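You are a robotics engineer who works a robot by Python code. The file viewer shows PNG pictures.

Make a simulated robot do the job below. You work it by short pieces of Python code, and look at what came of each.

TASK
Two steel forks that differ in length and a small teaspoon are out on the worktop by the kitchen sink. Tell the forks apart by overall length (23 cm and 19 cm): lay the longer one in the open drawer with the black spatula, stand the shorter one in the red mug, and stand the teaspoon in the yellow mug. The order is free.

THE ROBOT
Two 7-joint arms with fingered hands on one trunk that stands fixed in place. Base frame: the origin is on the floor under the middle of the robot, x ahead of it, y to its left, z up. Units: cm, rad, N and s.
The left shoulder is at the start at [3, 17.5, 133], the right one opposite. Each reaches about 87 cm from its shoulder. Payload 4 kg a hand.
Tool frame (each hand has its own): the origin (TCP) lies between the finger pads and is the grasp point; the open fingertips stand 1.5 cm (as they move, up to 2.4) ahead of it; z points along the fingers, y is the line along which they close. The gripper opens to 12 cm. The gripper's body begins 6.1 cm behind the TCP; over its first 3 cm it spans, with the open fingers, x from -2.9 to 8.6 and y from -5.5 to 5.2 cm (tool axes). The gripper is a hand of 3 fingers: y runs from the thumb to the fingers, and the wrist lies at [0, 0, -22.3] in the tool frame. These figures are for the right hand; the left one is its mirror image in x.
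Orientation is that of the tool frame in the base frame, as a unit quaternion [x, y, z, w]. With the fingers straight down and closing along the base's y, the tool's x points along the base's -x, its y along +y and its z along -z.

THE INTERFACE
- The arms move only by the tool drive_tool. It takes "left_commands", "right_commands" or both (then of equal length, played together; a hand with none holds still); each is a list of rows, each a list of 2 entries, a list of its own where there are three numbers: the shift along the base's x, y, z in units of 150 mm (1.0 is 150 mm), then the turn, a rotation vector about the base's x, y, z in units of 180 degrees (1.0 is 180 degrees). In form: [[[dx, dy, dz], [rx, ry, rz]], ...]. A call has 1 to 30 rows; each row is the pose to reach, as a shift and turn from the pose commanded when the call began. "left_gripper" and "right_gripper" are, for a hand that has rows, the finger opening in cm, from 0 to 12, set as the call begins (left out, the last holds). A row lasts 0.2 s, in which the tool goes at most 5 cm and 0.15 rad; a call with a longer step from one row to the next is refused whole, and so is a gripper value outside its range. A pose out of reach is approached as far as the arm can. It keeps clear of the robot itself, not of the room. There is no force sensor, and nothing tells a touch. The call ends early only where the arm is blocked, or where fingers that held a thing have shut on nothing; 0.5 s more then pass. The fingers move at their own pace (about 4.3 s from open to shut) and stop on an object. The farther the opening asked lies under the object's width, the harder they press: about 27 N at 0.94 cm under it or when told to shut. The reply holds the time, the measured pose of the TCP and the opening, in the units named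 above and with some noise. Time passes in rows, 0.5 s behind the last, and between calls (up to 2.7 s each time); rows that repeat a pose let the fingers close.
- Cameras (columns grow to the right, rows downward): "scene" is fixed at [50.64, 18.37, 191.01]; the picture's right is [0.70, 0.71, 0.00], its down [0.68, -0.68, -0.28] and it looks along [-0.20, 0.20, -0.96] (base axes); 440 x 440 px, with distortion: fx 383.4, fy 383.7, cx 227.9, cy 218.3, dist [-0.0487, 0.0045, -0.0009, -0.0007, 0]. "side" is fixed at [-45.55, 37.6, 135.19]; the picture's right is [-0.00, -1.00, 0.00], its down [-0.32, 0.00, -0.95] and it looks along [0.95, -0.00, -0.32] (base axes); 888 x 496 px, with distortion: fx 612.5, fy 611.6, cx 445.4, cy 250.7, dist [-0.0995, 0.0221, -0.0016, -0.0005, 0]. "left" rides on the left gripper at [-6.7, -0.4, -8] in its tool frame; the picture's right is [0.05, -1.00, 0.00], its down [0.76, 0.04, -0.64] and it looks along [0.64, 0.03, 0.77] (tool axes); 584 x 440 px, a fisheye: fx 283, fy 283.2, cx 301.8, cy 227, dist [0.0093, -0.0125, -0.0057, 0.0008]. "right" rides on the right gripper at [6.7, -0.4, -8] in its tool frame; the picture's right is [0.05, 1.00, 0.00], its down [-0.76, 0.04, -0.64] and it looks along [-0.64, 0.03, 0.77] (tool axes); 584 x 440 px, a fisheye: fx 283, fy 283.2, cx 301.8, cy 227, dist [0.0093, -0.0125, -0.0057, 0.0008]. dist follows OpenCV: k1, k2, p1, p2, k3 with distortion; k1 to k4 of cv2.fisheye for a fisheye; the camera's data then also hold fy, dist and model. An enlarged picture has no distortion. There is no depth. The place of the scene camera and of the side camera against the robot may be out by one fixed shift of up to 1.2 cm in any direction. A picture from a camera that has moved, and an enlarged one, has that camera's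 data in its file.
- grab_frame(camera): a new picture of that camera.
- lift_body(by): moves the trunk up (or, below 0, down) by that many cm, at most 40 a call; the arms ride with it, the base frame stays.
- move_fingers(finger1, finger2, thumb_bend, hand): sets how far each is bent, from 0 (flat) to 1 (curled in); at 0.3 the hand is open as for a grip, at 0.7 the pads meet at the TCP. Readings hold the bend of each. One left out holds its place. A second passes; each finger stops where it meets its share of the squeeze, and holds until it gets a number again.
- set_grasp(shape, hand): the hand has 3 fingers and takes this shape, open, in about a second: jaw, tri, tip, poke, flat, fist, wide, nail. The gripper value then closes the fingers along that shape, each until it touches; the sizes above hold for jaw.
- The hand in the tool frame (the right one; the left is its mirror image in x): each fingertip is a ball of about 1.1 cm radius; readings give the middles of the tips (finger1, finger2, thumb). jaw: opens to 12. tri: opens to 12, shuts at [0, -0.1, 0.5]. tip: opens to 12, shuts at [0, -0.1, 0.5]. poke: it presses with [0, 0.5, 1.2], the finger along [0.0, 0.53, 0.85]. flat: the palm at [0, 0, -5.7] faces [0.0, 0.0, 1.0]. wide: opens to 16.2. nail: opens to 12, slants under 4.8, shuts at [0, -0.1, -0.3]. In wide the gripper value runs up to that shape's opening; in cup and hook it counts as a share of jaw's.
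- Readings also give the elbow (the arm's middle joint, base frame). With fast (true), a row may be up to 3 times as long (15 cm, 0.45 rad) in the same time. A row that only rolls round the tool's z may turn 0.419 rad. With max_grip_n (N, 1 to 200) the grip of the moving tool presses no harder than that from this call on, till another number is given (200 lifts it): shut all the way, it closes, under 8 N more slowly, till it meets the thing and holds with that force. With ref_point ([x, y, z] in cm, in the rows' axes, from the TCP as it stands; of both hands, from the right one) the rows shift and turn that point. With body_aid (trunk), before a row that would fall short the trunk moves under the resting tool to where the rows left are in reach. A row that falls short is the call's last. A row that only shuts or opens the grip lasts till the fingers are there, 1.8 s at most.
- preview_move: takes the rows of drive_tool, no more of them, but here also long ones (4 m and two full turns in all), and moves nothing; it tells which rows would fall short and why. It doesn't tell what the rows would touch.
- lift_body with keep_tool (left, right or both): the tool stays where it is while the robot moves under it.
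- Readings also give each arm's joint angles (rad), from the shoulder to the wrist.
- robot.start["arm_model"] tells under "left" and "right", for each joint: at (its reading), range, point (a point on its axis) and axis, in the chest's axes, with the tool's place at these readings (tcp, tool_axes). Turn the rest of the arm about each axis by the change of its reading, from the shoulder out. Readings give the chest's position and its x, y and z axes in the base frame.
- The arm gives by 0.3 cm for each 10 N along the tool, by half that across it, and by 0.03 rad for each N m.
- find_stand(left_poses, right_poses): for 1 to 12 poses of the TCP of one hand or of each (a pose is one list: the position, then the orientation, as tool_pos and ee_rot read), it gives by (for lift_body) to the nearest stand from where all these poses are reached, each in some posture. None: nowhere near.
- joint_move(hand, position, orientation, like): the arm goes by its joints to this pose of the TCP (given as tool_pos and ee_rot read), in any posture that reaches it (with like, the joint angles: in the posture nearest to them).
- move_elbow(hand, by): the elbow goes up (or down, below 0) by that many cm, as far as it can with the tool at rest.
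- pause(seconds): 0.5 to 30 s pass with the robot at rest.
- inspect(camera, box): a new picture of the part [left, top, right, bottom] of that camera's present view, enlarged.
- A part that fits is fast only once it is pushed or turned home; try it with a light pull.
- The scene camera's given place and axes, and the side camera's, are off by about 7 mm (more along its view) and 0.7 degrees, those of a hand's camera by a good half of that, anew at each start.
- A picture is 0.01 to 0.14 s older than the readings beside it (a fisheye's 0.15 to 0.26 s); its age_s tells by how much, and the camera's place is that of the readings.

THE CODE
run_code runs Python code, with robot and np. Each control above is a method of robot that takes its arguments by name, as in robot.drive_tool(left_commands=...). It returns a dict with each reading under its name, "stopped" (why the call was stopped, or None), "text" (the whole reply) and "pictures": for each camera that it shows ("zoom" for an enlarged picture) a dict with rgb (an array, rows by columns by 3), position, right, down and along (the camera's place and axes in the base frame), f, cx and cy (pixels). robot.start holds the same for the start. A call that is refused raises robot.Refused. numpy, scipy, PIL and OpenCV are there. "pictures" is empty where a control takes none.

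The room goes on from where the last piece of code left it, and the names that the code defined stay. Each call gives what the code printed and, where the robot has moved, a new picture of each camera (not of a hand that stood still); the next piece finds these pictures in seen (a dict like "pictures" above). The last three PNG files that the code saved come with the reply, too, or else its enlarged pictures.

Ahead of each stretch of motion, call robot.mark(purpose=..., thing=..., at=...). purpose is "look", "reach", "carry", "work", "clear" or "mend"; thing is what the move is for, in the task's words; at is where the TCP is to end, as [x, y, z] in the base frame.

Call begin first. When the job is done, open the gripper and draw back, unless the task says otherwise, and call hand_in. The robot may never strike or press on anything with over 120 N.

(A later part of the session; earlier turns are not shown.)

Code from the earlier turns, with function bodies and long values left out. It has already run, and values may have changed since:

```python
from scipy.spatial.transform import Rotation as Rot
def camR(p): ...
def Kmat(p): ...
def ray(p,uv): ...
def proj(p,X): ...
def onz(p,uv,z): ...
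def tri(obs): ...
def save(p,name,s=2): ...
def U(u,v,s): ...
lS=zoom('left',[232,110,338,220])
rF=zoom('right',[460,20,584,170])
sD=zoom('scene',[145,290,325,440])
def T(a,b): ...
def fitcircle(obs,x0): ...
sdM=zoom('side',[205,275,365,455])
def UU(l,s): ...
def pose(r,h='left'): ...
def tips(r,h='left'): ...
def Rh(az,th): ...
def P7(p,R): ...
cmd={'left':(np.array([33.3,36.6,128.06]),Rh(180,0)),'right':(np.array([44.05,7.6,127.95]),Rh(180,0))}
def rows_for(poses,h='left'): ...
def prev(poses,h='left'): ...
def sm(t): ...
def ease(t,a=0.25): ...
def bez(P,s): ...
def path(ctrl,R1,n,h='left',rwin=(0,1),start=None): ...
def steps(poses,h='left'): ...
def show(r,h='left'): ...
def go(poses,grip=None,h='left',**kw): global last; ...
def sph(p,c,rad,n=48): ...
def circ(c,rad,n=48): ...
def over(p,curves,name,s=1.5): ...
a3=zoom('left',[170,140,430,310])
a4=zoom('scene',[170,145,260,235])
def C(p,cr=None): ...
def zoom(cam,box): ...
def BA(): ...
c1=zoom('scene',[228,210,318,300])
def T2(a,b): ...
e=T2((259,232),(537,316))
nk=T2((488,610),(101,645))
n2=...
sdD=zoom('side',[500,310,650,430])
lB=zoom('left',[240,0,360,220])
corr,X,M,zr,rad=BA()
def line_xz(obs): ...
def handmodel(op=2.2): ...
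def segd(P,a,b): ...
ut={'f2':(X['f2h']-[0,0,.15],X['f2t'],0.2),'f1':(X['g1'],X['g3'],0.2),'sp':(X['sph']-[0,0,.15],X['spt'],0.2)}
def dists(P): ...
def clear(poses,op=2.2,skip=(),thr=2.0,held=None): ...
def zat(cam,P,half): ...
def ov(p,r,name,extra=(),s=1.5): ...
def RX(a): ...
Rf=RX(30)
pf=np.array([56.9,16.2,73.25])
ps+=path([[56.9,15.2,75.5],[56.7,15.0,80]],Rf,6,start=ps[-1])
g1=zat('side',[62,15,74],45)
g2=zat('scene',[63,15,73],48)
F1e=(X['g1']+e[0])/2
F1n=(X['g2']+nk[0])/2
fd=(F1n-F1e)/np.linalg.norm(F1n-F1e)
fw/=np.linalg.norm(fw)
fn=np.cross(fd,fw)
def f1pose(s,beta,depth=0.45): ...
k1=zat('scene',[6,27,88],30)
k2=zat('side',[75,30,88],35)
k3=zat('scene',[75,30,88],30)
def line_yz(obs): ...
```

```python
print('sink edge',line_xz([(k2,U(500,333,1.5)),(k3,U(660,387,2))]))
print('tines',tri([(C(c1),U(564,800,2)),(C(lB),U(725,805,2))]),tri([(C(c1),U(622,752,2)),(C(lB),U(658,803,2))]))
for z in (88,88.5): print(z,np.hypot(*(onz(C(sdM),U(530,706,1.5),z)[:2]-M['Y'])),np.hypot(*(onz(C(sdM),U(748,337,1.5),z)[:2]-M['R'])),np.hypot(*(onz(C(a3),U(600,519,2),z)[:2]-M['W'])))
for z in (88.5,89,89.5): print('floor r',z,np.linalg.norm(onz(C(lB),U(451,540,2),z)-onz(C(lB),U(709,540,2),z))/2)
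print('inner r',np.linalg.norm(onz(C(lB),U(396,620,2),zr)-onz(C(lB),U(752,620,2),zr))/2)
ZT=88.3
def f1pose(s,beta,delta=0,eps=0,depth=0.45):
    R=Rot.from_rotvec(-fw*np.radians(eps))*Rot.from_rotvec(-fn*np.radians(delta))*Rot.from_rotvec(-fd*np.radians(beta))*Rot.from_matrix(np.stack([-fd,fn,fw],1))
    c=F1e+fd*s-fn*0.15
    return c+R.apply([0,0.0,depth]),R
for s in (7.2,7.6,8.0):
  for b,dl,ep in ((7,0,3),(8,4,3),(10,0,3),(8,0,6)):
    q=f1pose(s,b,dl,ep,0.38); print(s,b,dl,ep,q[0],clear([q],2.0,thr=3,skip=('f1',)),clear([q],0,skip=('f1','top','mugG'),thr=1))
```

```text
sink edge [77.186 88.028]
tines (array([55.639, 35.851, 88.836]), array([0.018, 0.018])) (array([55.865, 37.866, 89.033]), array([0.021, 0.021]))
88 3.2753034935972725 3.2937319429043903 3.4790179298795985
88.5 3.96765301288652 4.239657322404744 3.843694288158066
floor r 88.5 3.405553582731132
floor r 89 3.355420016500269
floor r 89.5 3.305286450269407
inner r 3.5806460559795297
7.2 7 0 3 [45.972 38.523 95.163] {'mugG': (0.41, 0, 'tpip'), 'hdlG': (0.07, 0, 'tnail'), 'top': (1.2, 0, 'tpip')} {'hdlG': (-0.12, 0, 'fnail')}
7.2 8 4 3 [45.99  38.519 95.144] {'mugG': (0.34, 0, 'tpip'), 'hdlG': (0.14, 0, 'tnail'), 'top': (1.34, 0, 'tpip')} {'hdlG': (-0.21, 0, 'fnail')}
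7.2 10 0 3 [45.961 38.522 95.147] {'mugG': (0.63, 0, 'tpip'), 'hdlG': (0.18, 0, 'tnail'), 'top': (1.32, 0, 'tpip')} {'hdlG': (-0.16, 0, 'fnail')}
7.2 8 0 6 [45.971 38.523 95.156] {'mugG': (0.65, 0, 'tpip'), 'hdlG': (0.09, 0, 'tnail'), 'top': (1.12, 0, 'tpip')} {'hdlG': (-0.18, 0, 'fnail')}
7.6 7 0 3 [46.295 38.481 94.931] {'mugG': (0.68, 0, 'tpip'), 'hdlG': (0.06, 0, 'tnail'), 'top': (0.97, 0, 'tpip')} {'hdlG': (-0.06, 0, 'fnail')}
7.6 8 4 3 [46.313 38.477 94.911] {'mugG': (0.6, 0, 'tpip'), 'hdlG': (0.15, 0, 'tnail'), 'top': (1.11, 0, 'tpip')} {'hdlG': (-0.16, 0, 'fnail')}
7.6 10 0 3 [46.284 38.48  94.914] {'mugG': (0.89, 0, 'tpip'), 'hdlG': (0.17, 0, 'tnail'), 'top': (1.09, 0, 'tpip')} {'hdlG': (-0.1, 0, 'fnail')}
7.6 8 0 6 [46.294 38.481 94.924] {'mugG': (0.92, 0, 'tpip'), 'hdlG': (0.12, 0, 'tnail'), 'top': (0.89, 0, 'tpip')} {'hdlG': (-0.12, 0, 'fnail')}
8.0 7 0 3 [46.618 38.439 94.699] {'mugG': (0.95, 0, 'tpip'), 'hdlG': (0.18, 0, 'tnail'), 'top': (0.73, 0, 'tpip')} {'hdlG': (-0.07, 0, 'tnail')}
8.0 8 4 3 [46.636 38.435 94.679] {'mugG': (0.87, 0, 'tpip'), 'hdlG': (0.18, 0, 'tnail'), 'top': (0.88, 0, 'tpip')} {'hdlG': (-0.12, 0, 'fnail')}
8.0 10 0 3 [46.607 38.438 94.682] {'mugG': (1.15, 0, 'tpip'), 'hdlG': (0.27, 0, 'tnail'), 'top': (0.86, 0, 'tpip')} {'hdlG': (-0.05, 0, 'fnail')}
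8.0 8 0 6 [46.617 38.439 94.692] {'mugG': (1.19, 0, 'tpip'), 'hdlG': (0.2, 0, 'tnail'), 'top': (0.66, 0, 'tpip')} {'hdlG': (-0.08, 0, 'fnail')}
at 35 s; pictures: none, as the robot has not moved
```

```python
ZT=88.4
pg,Rg=f1pose(7.6,8,0,3,0.35); zt=Rg.apply([0,0,1]); ppre=pg-zt*2.8; print(pg,ppre,zt)
robot.mark(purpose='reach',thing='shorter fork',at=pg.round(2).tolist())
ch0=last['chest position'][2]
r=robot.lift_body(by=18); show(r); cmd['left']=(cmd['left'][0]+[0,0,r['chest position'][2]-ch0],cmd['left'][1]); print(cmd['left'][0])
ps=path([[52,20,99.5],pg-zt*10+[0,0,1.5],ppre],Rg,16,rwin=(0,0.85)); print(steps(ps),clear(ps,1.8,thr=2.5)); t=prev(ps+[(pg,Rg)]); print(t)
if t.startswith('every row') and steps(ps)[1]<0.149 and min(v[0] for v in clear(ps,1.8,thr=5).values())>0.7:
    r=go(ps,1.8); rp=r
    g1=zat('scene',[47,36,95],40); g2=zoom('left',[150,40,500,360]); g3=zat('side',[46,34,94],50)
    ln=np.array([F1e,F1n]); ov(g1,r,'a.png',[ln],2); ov(g2,r,'b.png',[ln,F1e+fd*7.6],2); ov(g3,r,'c.png',[ln])
```

```text
[46.29  38.451 94.929] [46.139 35.675 95.258] [ 0.054  0.992 -0.117]
stopped: None t 37.8
  left_tool_pos [56.73, 15.11, 97.86]
  left_ee_rot [0.001, 0.966, 0.259, -0.001]
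  left_gripper_width 2.17
  left_bend [0.74, 0.74, 0.57]
  left_fingertips [[-1.43, 2.11, -0.28], [1.45, 2.06, -0.29], [-0.07, -2.3, -0.45]]
  left_joint angles [-0.387, 1.422, -0.461, 1.154, -0.496, 0.904, 2.194]
  left_elbow [34.69, 7.92, 138.26]
  chest [0.06, 0.03, 132.95]
  tips [[58.17, 16.79, 99.15], [55.29, 16.75, 99.15], [56.8, 12.89, 97.1]]
[56.7  15.   97.91]
(np.float64(2.1229942471244994), 0.10761051928529487) {'top': (1.29, 15, 'tpip'), 'f1': (1.54, 15, 'fnail')}
every row is in reach
left fingertips at the last pose, as now bent (base frame): [[48.7, 38.1, 96.0], [46.2, 38.5, 97.6], [45.0, 37.8, 93.2]]
stopped: None t 41.3
  left_tool_pos [46.11, 35.67, 95.29]
  left_ee_rot [0.232, 0.711, 0.641, -0.173]
  left_gripper_width 1.76
  left_bend [0.75, 0.75, 0.58]
  left_fingertips [[-1.53, 1.88, -0.34], [1.5, 1.87, -0.36], [0.06, -2.06, -0.46]]
  left_joint angles [-0.412, 1.888, -0.848, 1.333, -0.915, 1.049, 2.22]
  left_elbow [32.36, 4.12, 124.66]
  chest [0.04, 0.03, 132.98]
  tips [[48.4, 35.3, 96.06], [45.87, 35.61, 97.7], [44.9, 35.07, 93.67]]
at 41 s; pictures: scene, right, left, side, a.png, b.png, c.png
```

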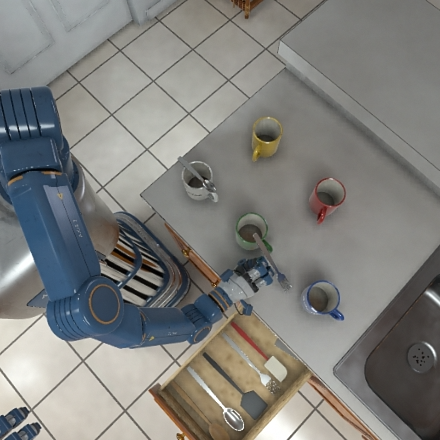

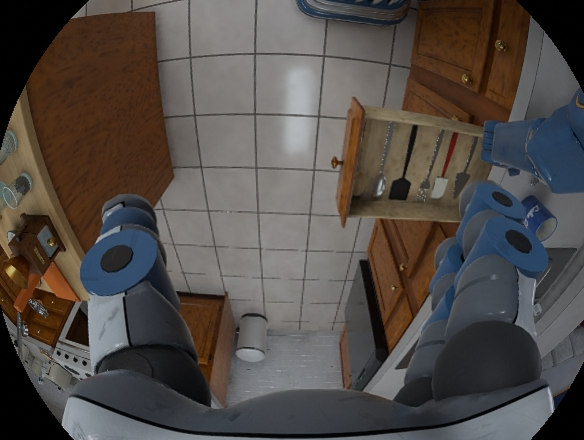

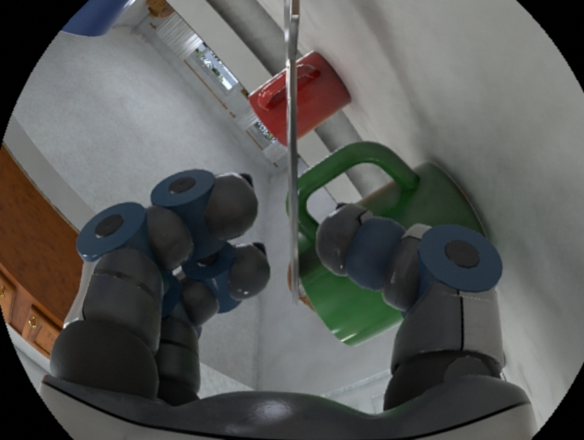

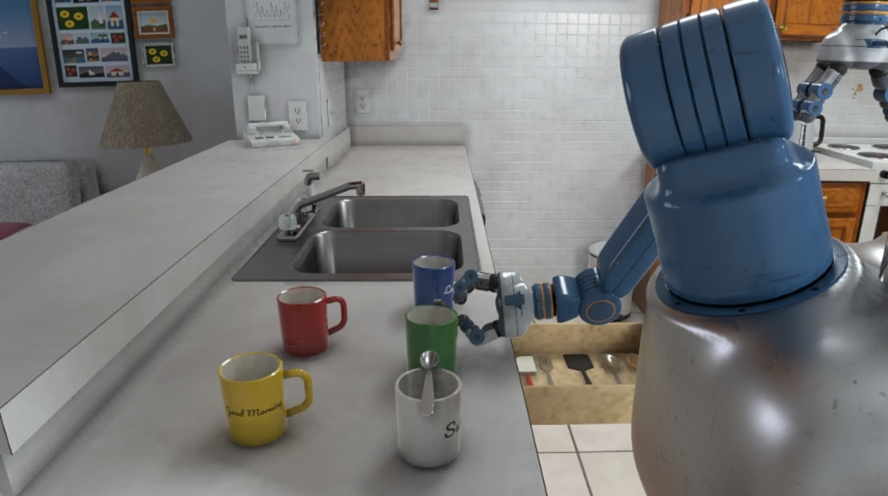

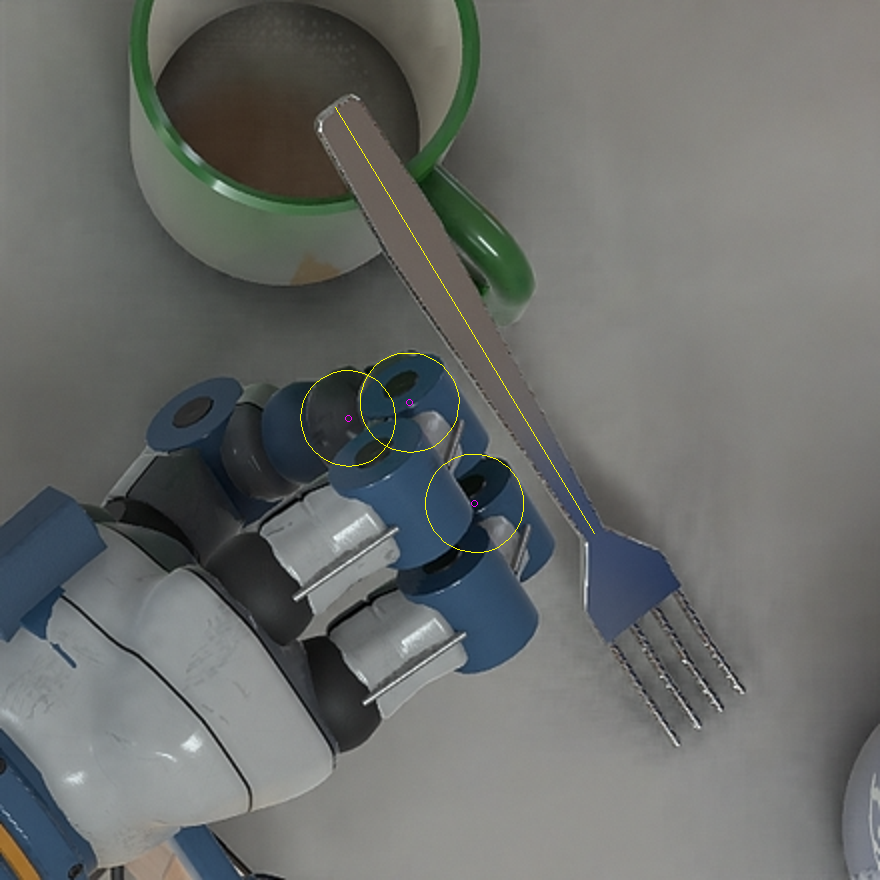

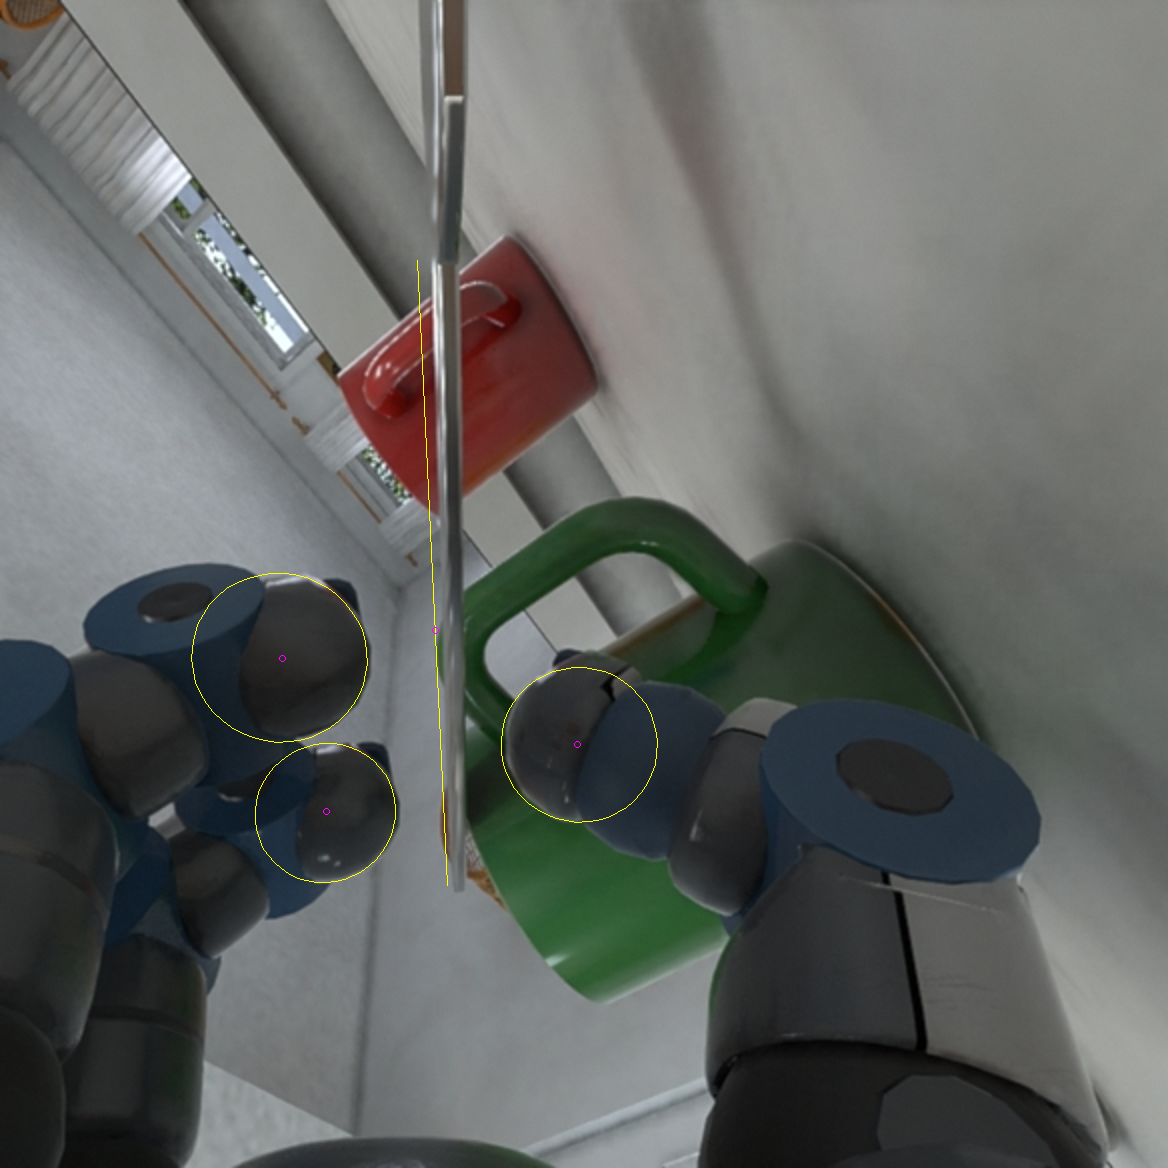

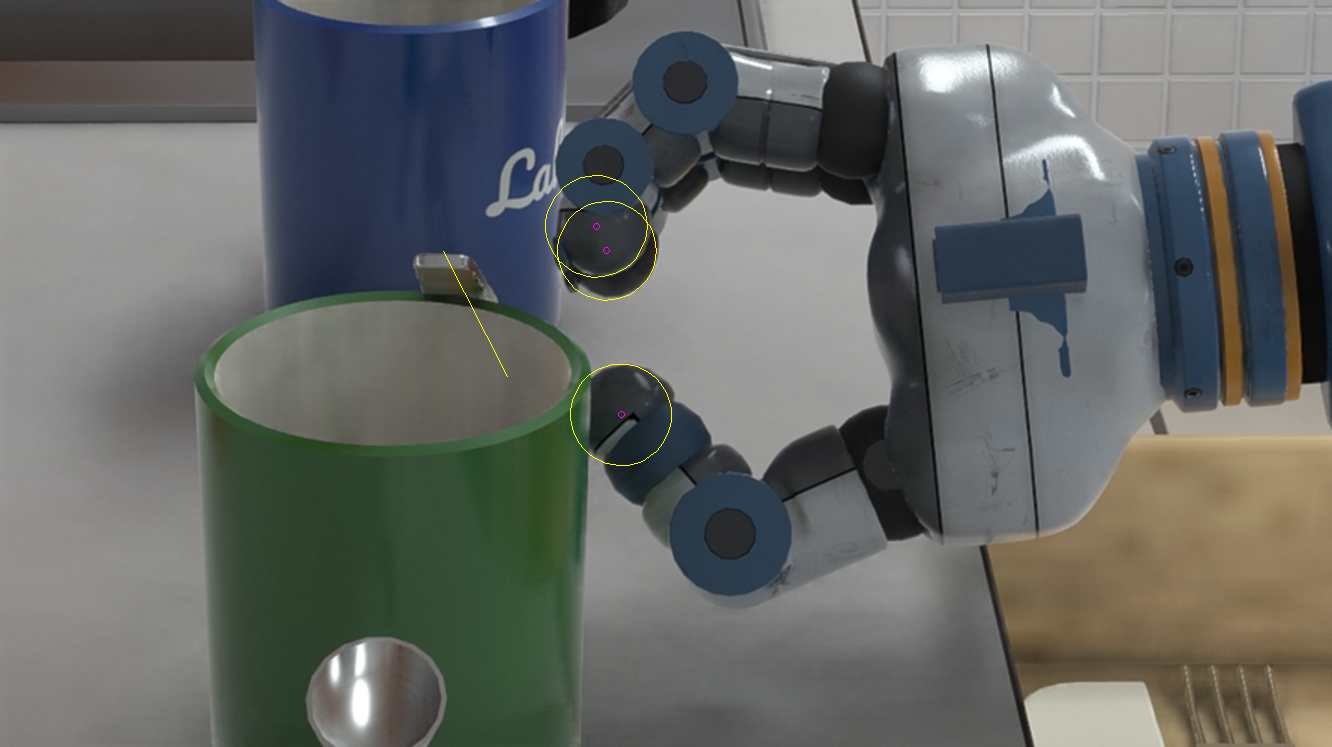

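```python
pg=pg-fn*0.1+zt*0.03
r=go(path([pg],Rg,4)); rp=r
g1=zat('scene',[47,38,95],36); g2=zoom('left',[150,40,500,360]); g3=zat('side',[46,36,94],40)
ov(g1,r,'a.png',[ln],2); ov(g2,r,'b.png',[ln,F1e+fd*7.6],2); ov(g3,r,'c.png',[ln])
print((tips(r)-F1e)@np.stack([fd,fw,fn],1))
```

```text
stopped: None t 42.6
  left_tool_pos [46.28, 38.51, 94.85]
  left_ee_rot [0.232, 0.711, 0.641, -0.172]
  left_gripper_width 1.76
  left_bend [0.75, 0.75, 0.58]
  left_fingertips [[-1.53, 1.88, -0.34], [1.5, 1.87, -0.36], [0.06, -2.06, -0.46]]
  left_joint angles [-0.358, 1.901, -0.89, 1.318, -0.937, 1.005, 2.229]
  left_elbow [32.75, 5.19, 123.58]
  chest [0.04, 0.02, 132.98]
  tips [[48.57, 38.14, 95.62], [46.04, 38.45, 97.26], [45.07, 37.92, 93.22]]
[[ 9.074  0.33   1.706]
 [ 6.047  0.312  1.557]
 [ 7.666 -0.342 -2.248]]
at 43 s; pictures: scene, left, side, a.png, b.png, c.png
```

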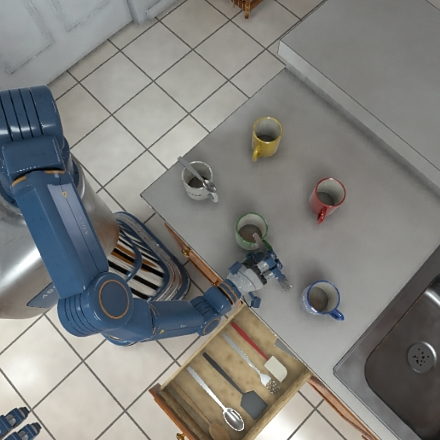

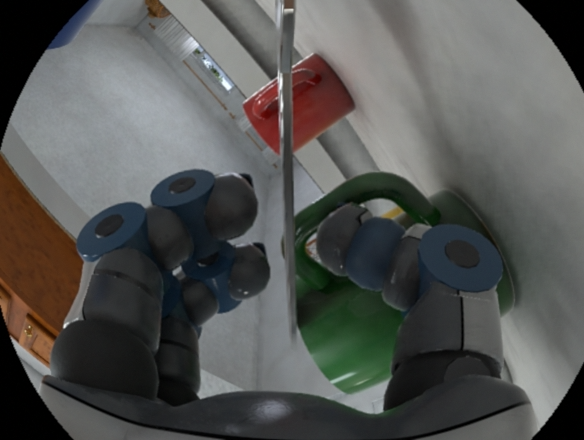

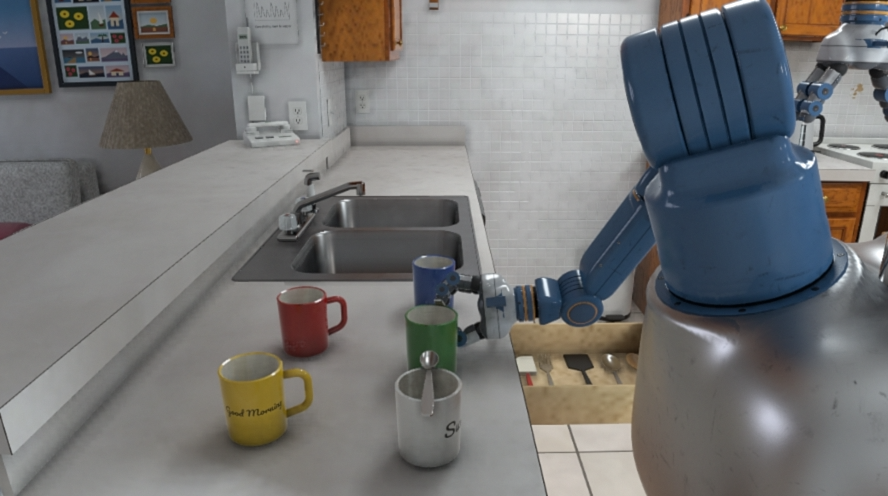

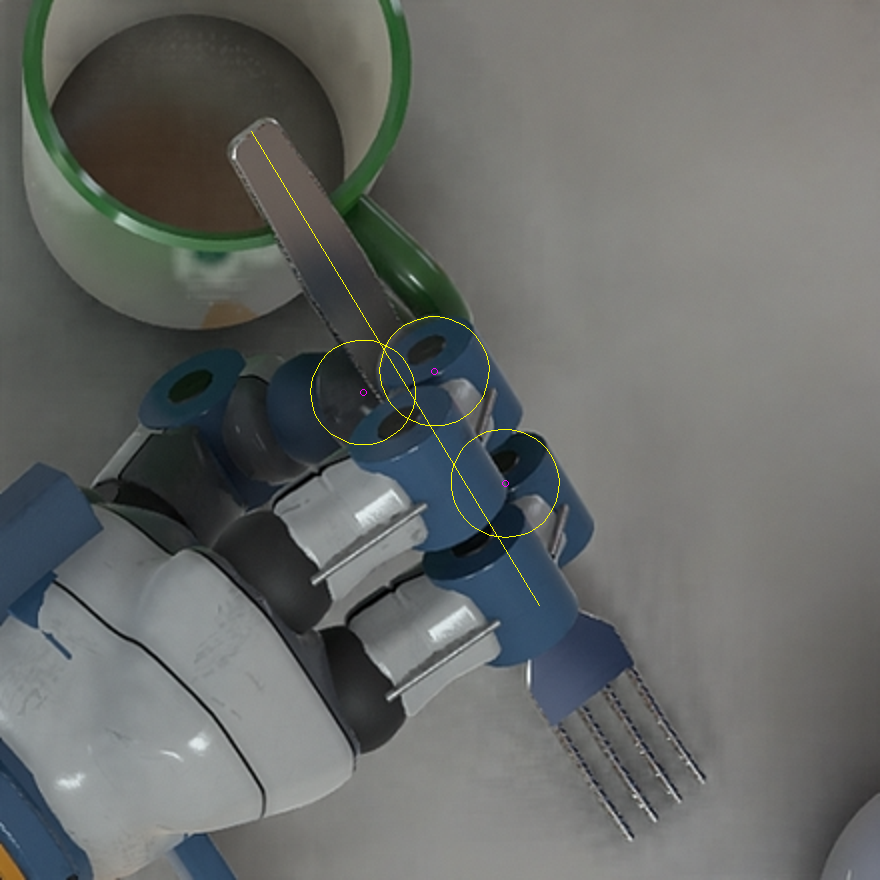

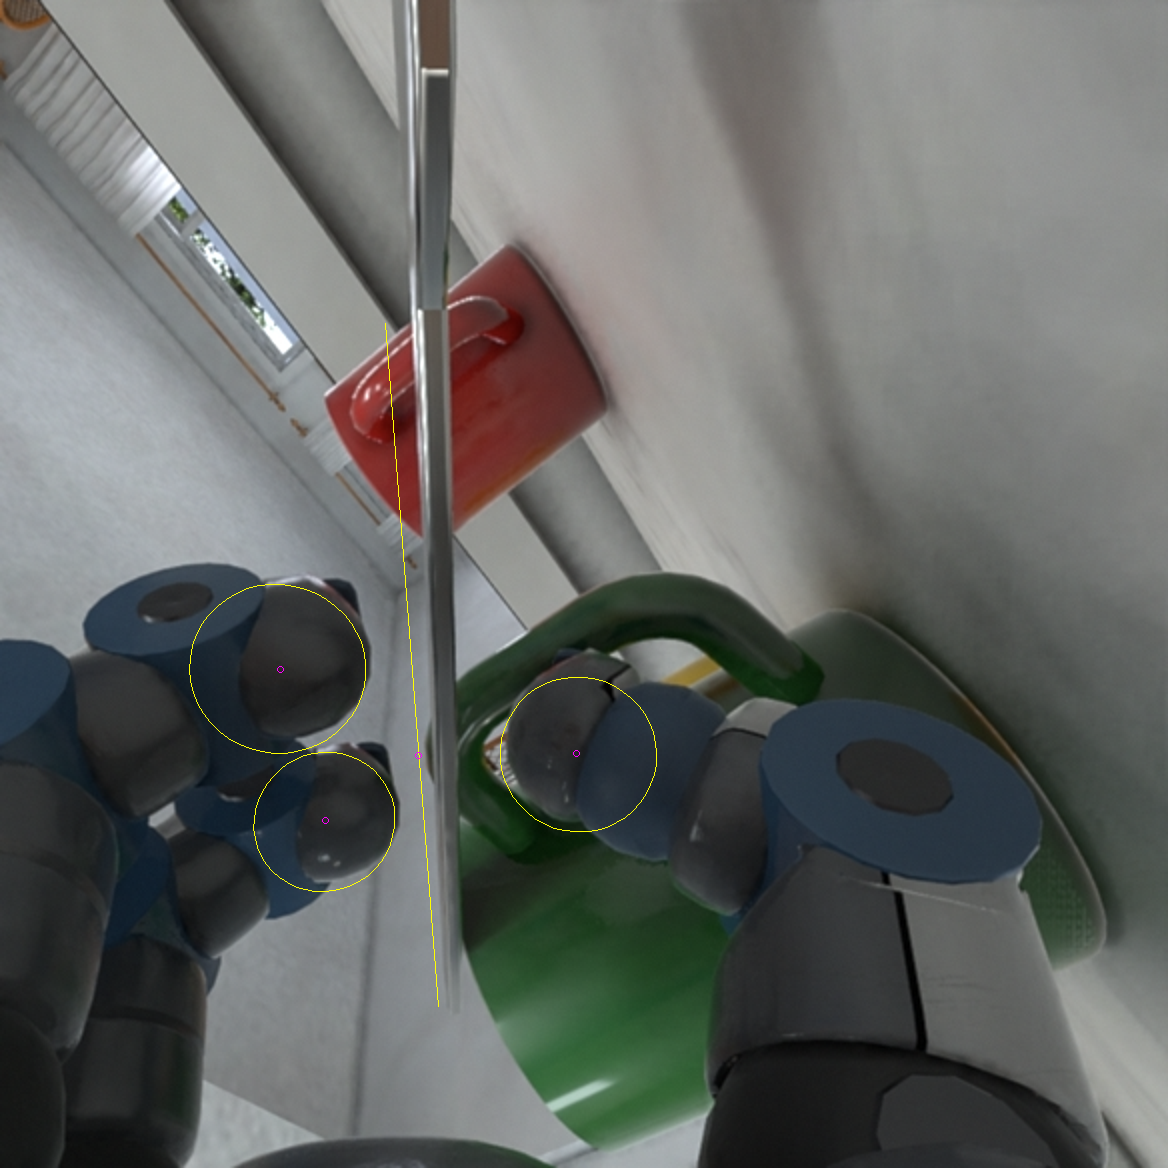

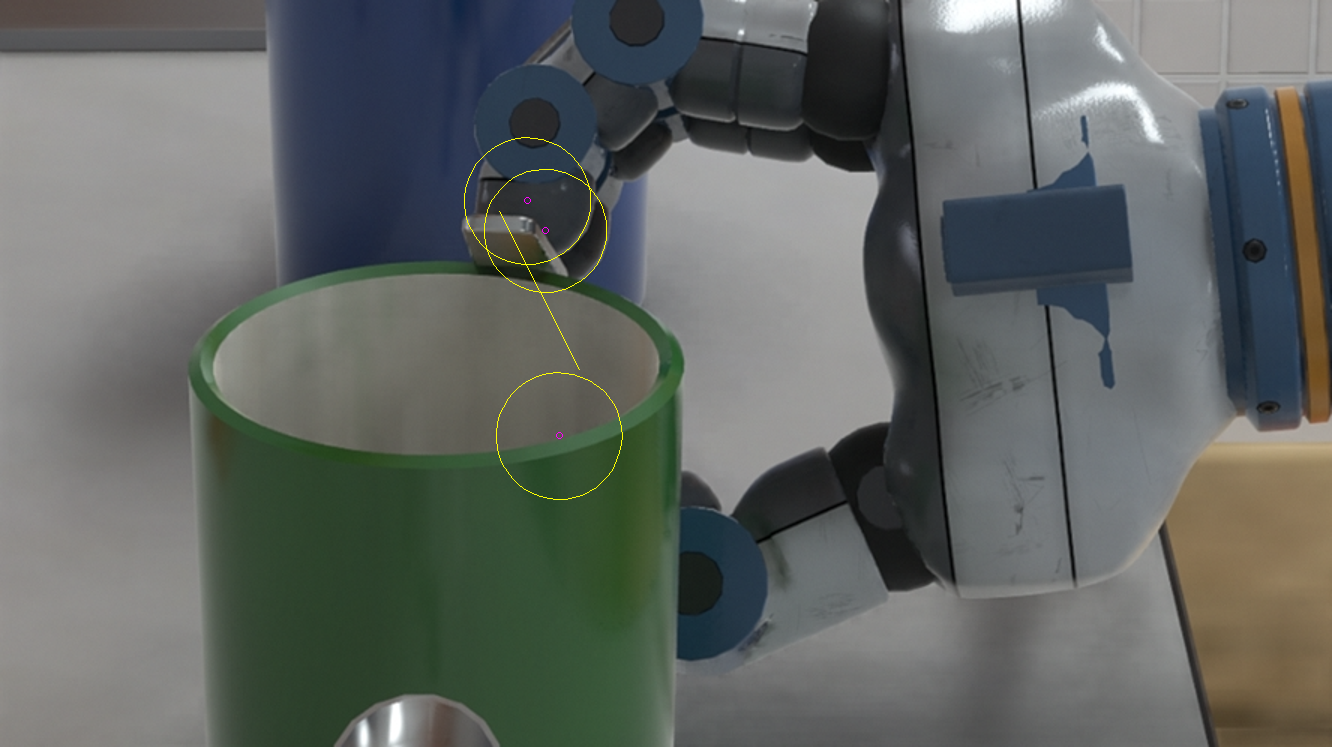

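```python
r=go([(pg,Rg)]*3,0,max_grip_n=12); rg6=r
g1=zat('scene',[47,38,95],36); g2=zoom('left',[150,40,500,360]); g3=zat('side',[46,36,94],40)
ov(g1,r,'a.png',[ln],2); ov(g2,r,'b.png',[],2); ov(g3,r,'c.png',[ln])
print((tips(r)-F1e)@np.stack([fd,fw,fn],1))
```

```text
stopped: None t 44.1
  left_tool_pos [46.31, 38.53, 94.92]
  left_ee_rot [0.232, 0.71, 0.642, -0.172]
  left_gripper_width 0.14
  left_bend [0.78, 0.78, 0.65]
  left_fingertips [[-1.54, 0.92, -0.16], [1.5, 1.13, -0.18], [0.0, -1.11, -0.66]]
  left_joint angles [-0.358, 1.899, -0.89, 1.318, -0.939, 1.007, 2.227]
  left_elbow [32.75, 5.19, 123.58]
  chest [0.04, 0.02, 132.98]
  tips [[48.09, 38.27, 94.87], [45.67, 38.59, 96.69], [45.66, 37.8, 94.07]]
[[ 9.111  0.396  0.804]
 [ 6.064  0.406  0.873]
 [ 7.663 -0.38  -1.207]]
at 44 s; pictures: scene, left, side, a.png, b.png, c.png
```

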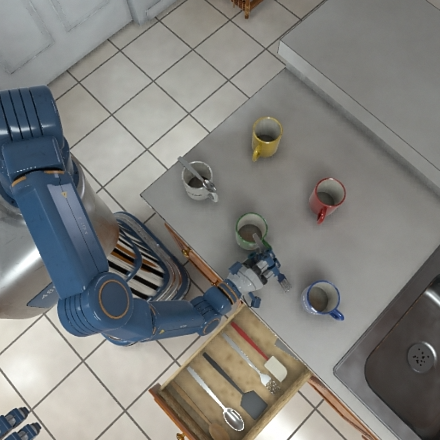

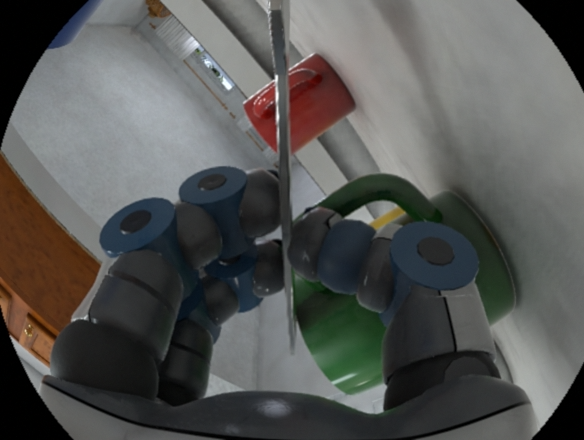

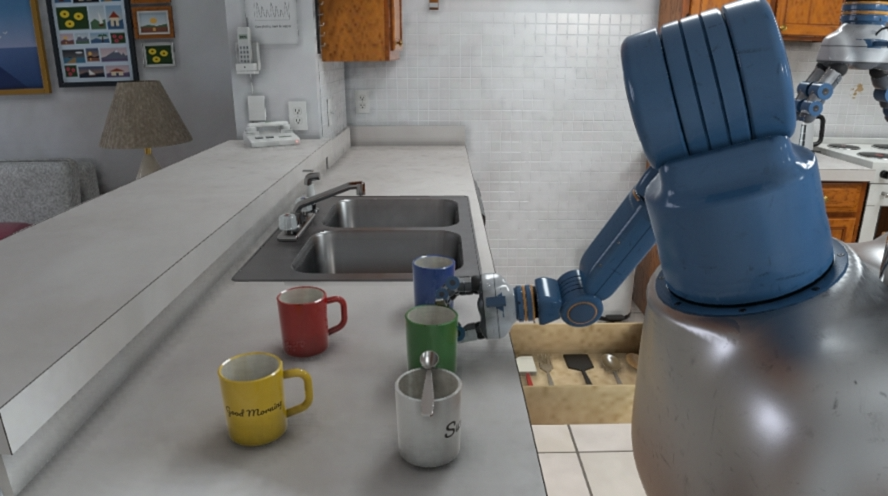

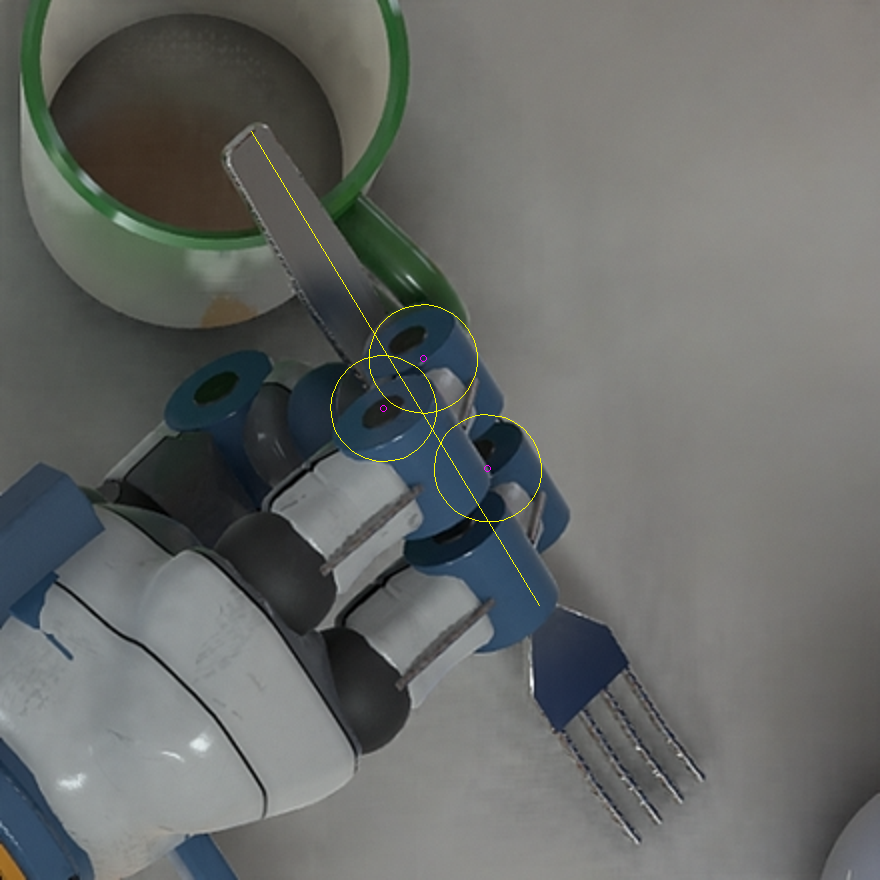

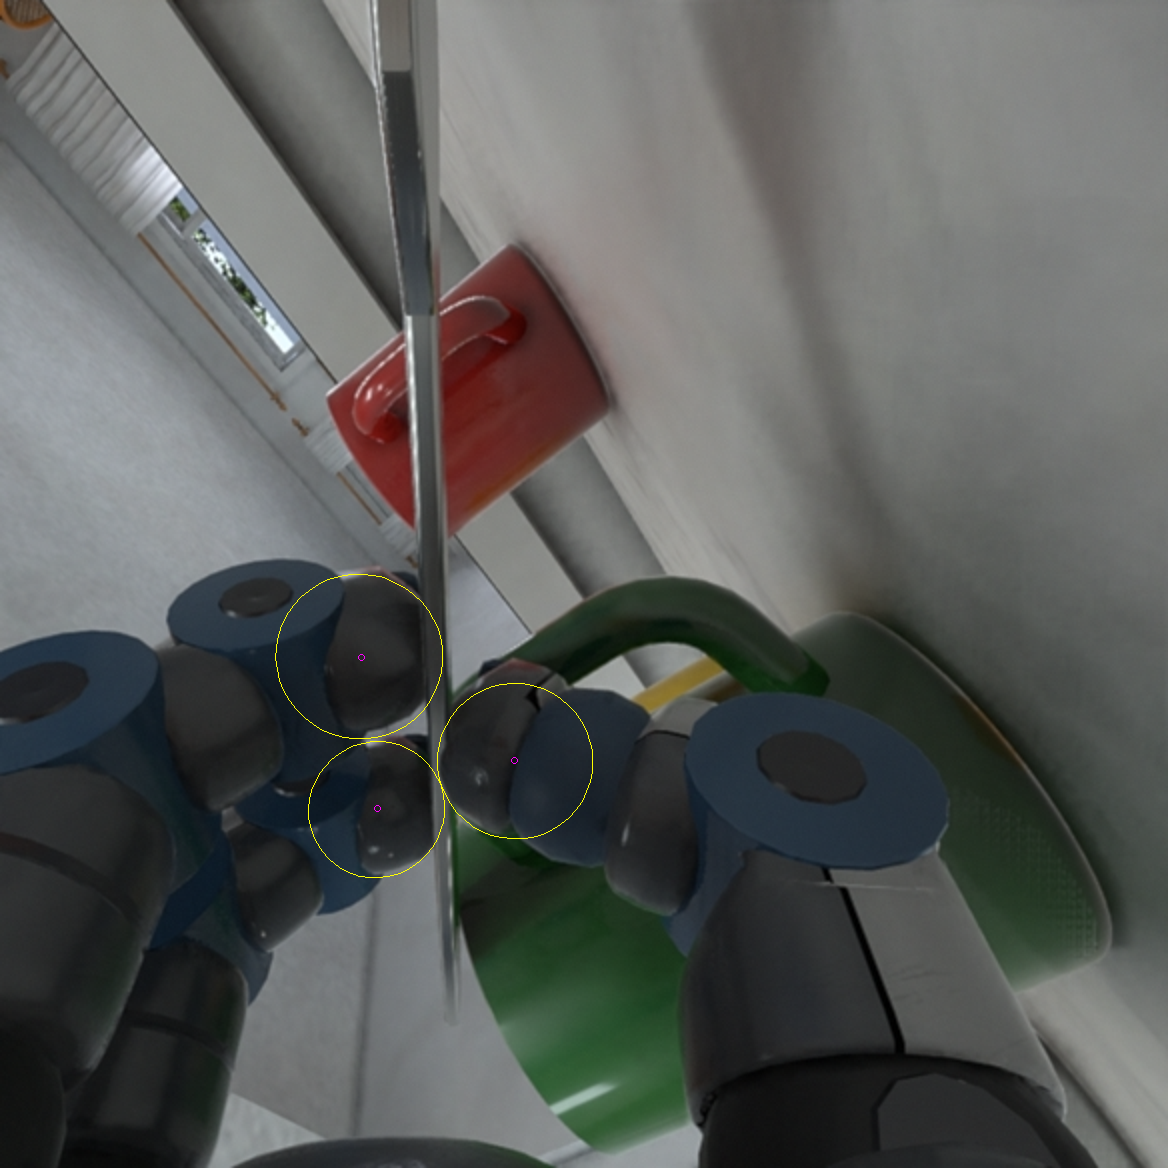

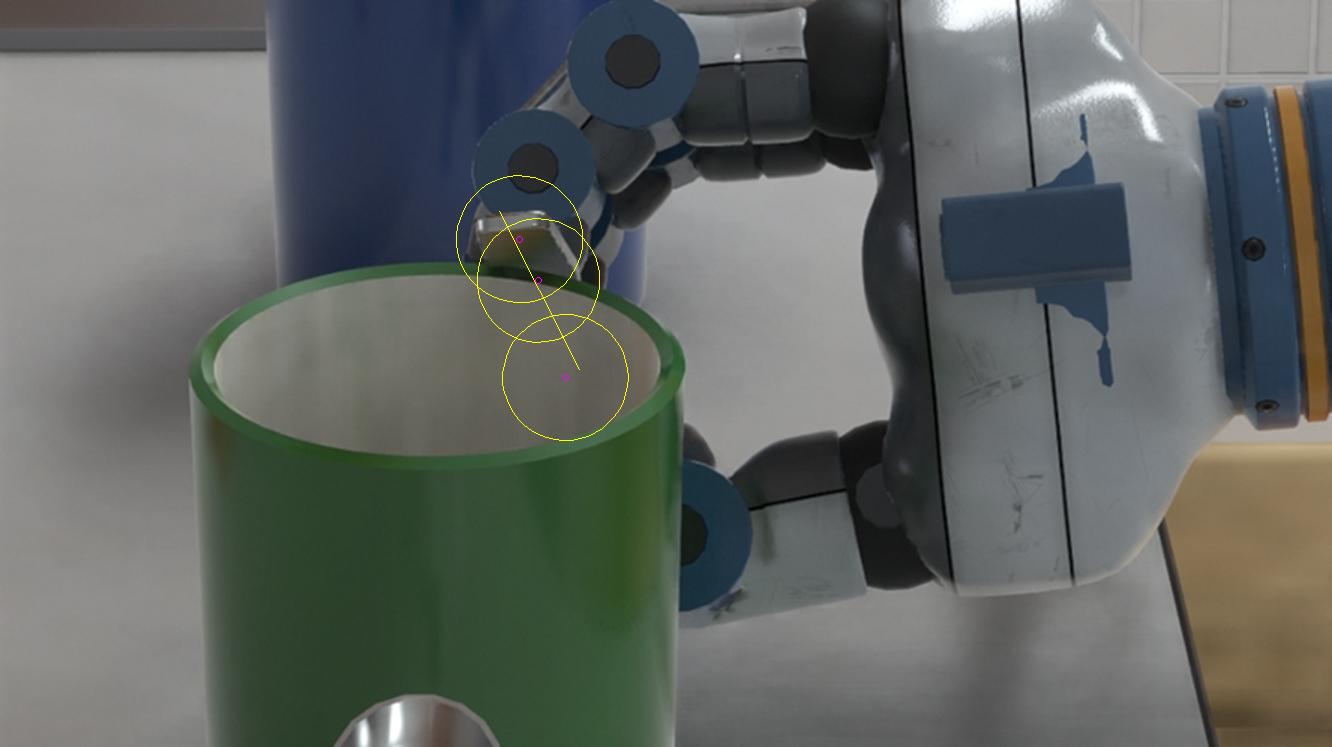

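```python
ut.pop('f1',None)
p_,R_=pose(rg6); H1=[R_.inv().apply(np.array(q)-p_) for q in (F1e-fn*0.15+[0,-0.2,0],[55.8,36.9,89.0])]; print(H1)
def place(mug,az,th,roll,H,off=2.3,up=0.5,zf=88.9):
    R=Rh(az,th)*Rot.from_rotvec([0,0,np.radians(roll)])
    v=R.apply(H[0]-H[1]); u=v[:2]/np.linalg.norm(v[:2])
    tip=np.array([*(M[mug]-u*off),zf+up]); return tip-R.apply(H[1]),R,np.degrees(np.arctan2(np.linalg.norm(v[:2]),v[2]))
for az in (50,65):
  for th,ro in ((78,-20),(75,-15),(80,-24)):
    for up in (0.4,0.8):
        p,R,ln_=place('R',az,th,ro,H1,2.3,up); print(az,th,ro,up,p,round(ln_),R.apply([0,1,0]),clear([(p,R)],0,thr=3),clear([(p,R)],2.2,thr=1))
```

```text
[array([ 7.584,  0.327, -0.679]), array([-11.294,   0.188,  -0.419])]
50 78 -20 0.4 [45.594 63.556 99.531] 22 [ 0.766 -0.55   0.335] {'mugR': (0.19, 0, 'tring'), 'hdlR': (2.02, 0, 'fpip')} {'mugR': (0.1, 0, 'ttip')}
50 78 -20 0.8 [45.594 63.556 99.931] 22 [ 0.766 -0.55   0.335] {'mugR': (0.59, 0, 'tring'), 'hdlR': (2.4, 0, 'fpip')} {'mugR': (0.49, 0, 'ttip')}
50 75 -15 0.4 [46.131 63.281 99.682] 20 [ 0.783 -0.57   0.25 ] {'mugR': (0.58, 0, 'tring'), 'hdlR': (1.82, 0, 'fpip')} {'mugR': (0.36, 0, 'tring')}
50 75 -15 0.8 [ 46.131  63.281 100.082] 20 [ 0.783 -0.57   0.25 ] {'mugR': (0.95, 0, 'tpip'), 'hdlR': (2.21, 0, 'fpip')} {'mugR': (0.75, 0, 'tring')}
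50 80 -24 0.4 [45.082 63.856 99.313] 25 [ 0.745 -0.533  0.401] {'mugR': (-0.11, 0, 'tring'), 'hdlR': (2.21, 0, 'fpip')} {'mugR': (-0.01, 0, 'ttip')}
50 80 -24 0.8 [45.082 63.856 99.713] 25 [ 0.745 -0.533  0.401] {'mugR': (0.27, 0, 'tring'), 'hdlR': (2.57, 0, 'fpip')} {'mugR': (0.3, 0, 'ttip')}
65 78 -20 0.4 [44.979 63.322 99.531] 22 [ 0.882 -0.333  0.335] {'mugG': (1.57, 0, 'wrist'), 'mugR': (0.19, 0, 'tring'), 'hdlR': (2.16, 0, 'fpip')} {'mugR': (0.1, 0, 'ttip')}
65 78 -20 0.8 [44.979 63.322 99.931] 22 [ 0.882 -0.333  0.335] {'mugG': (1.96, 0, 'wrist'), 'mugR': (0.59, 0, 'tring'), 'hdlR': (2.53, 0, 'fpip')} {'mugR': (0.49, 0, 'ttip')}
65 75 -15 0.4 [45.57  63.196 99.682] 20 [ 0.904 -0.348  0.25 ] {'mugG': (2.84, 0, 'wrist'), 'mugR': (0.58, 0, 'tring'), 'hdlR': (2.05, 0, 'fpip')} {'mugR': (0.36, 0, 'tring')}
65 75 -15 0.8 [ 45.57   63.196 100.082] 20 [ 0.904 -0.348  0.25 ] {'mugR': (0.95, 0, 'tpip'), 'hdlR': (2.42, 0, 'fpip')} {'mugR': (0.75, 0, 'tring')}
65 80 -24 0.4 [44.408 63.48  99.313] 25 [ 0.858 -0.322  0.401] {'mugG': (0.64, 0, 'wrist'), 'mugR': (-0.11, 0, 'tring'), 'hdlR': (2.25, 0, 'fpip')} {'mugG': (0.64, 0, 'wrist'), 'mugR': (-0.01, 0, 'ttip')}
65 80 -24 0.8 [44.408 63.48  99.713] 25 [ 0.858 -0.322  0.401] {'mugG': (1.03, 0, 'wrist'), 'mugR': (0.27, 0, 'tring'), 'hdlR': (2.62, 0, 'fpip')} {'mugR': (0.3, 0, 'ttip')}
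at 44 s; pictures: none, as the robot has not moved
```

```python
pP,RP,_=place('R',58,76,-19,H1,2.3,0.5)
pA=np.array([*M['R'],zr+2.5])-RP.apply(H1[1]); print(pP,pA)
ps=path([pg+[1.6,-2.4,3.2],[47,37,113],[46,52,114],pA],RP,22,rwin=(0.2,0.9)); print(steps(ps),clear(ps[2:],0,thr=2.5,held=H1),clear(ps[:2],0,thr=2.5,held=H1)); t=prev(ps+[(pP,RP)]); print(t)
print(np.array([p for p,R in ps[:6]])-pg)
if t.startswith('every row') and steps(ps)[1]<0.149:
    robot.mark(purpose='carry',thing='shorter fork',at=pP.round(2).tolist())
    r=go(ps); rg7=r
    g1=zat('scene',[46,61,102],45); g2=zoom('left',[150,0,450,380]); g3=zat('side',[46,61,106],90)
    ex=[pose(r)[0]+pose(r)[1].apply(H1),circ([*M['R'],zr],rad)]
    ov(g1,r,'a.png',ex,2); ov(g2,r,'b.png',ex,1.5); ov(g3,r,'c.png',ex)
```

```text
[45.413 63.569 99.601] [ 44.482  65.672 110.322]
(np.float64(3.1361360036453143), 0.07874216548262847) {'mugG': (0.82, 0, 'held'), 'hdlG': (0.31, 0, 'tnail'), 'top': (1.08, 0, 'held')} {'mugG': (0.05, 0, 'held'), 'hdlG': (-0.04, 0, 'fnail'), 'top': (0.35, 0, 'held')}
every row is in reach
left fingertips at the last pose, as now bent (base frame): [[46.3, 62.4, 98.6], [46.0, 63.5, 101.5], [44.2, 63.5, 99.5]]
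[[ 0.035 -0.052  0.073]
 [ 0.134 -0.201  0.315]
 [ 0.283 -0.422  0.796]
 [ 0.457 -0.664  1.608]
 [ 0.627 -0.842  2.845]
 [ 0.759 -0.83   4.525]]
stopped: None t 48.9
  left_tool_pos [44.48, 65.63, 110.38]
  left_ee_rot [0.616, 0.489, 0.582, -0.205]
  left_gripper_width 0.04
  left_bend [0.78, 0.78, 0.65]
  left_fingertips [[-1.48, 0.86, -0.12], [1.53, 0.98, -0.19], [0.0, -1.11, -0.66]]
  left_joint angles [0.11, 1.265, -1.089, 1.789, -2.813, 0.909, 2.548]
  left_elbow [34.74, 26.85, 138.62]
  chest [0.01, -0.01, 133.12]
  tips [[45.37, 64.62, 109.32], [44.97, 65.6, 112.14], [43.2, 65.57, 110.19]]
at 49 s; pictures: scene, left, side, a.png, b.png, c.png
```

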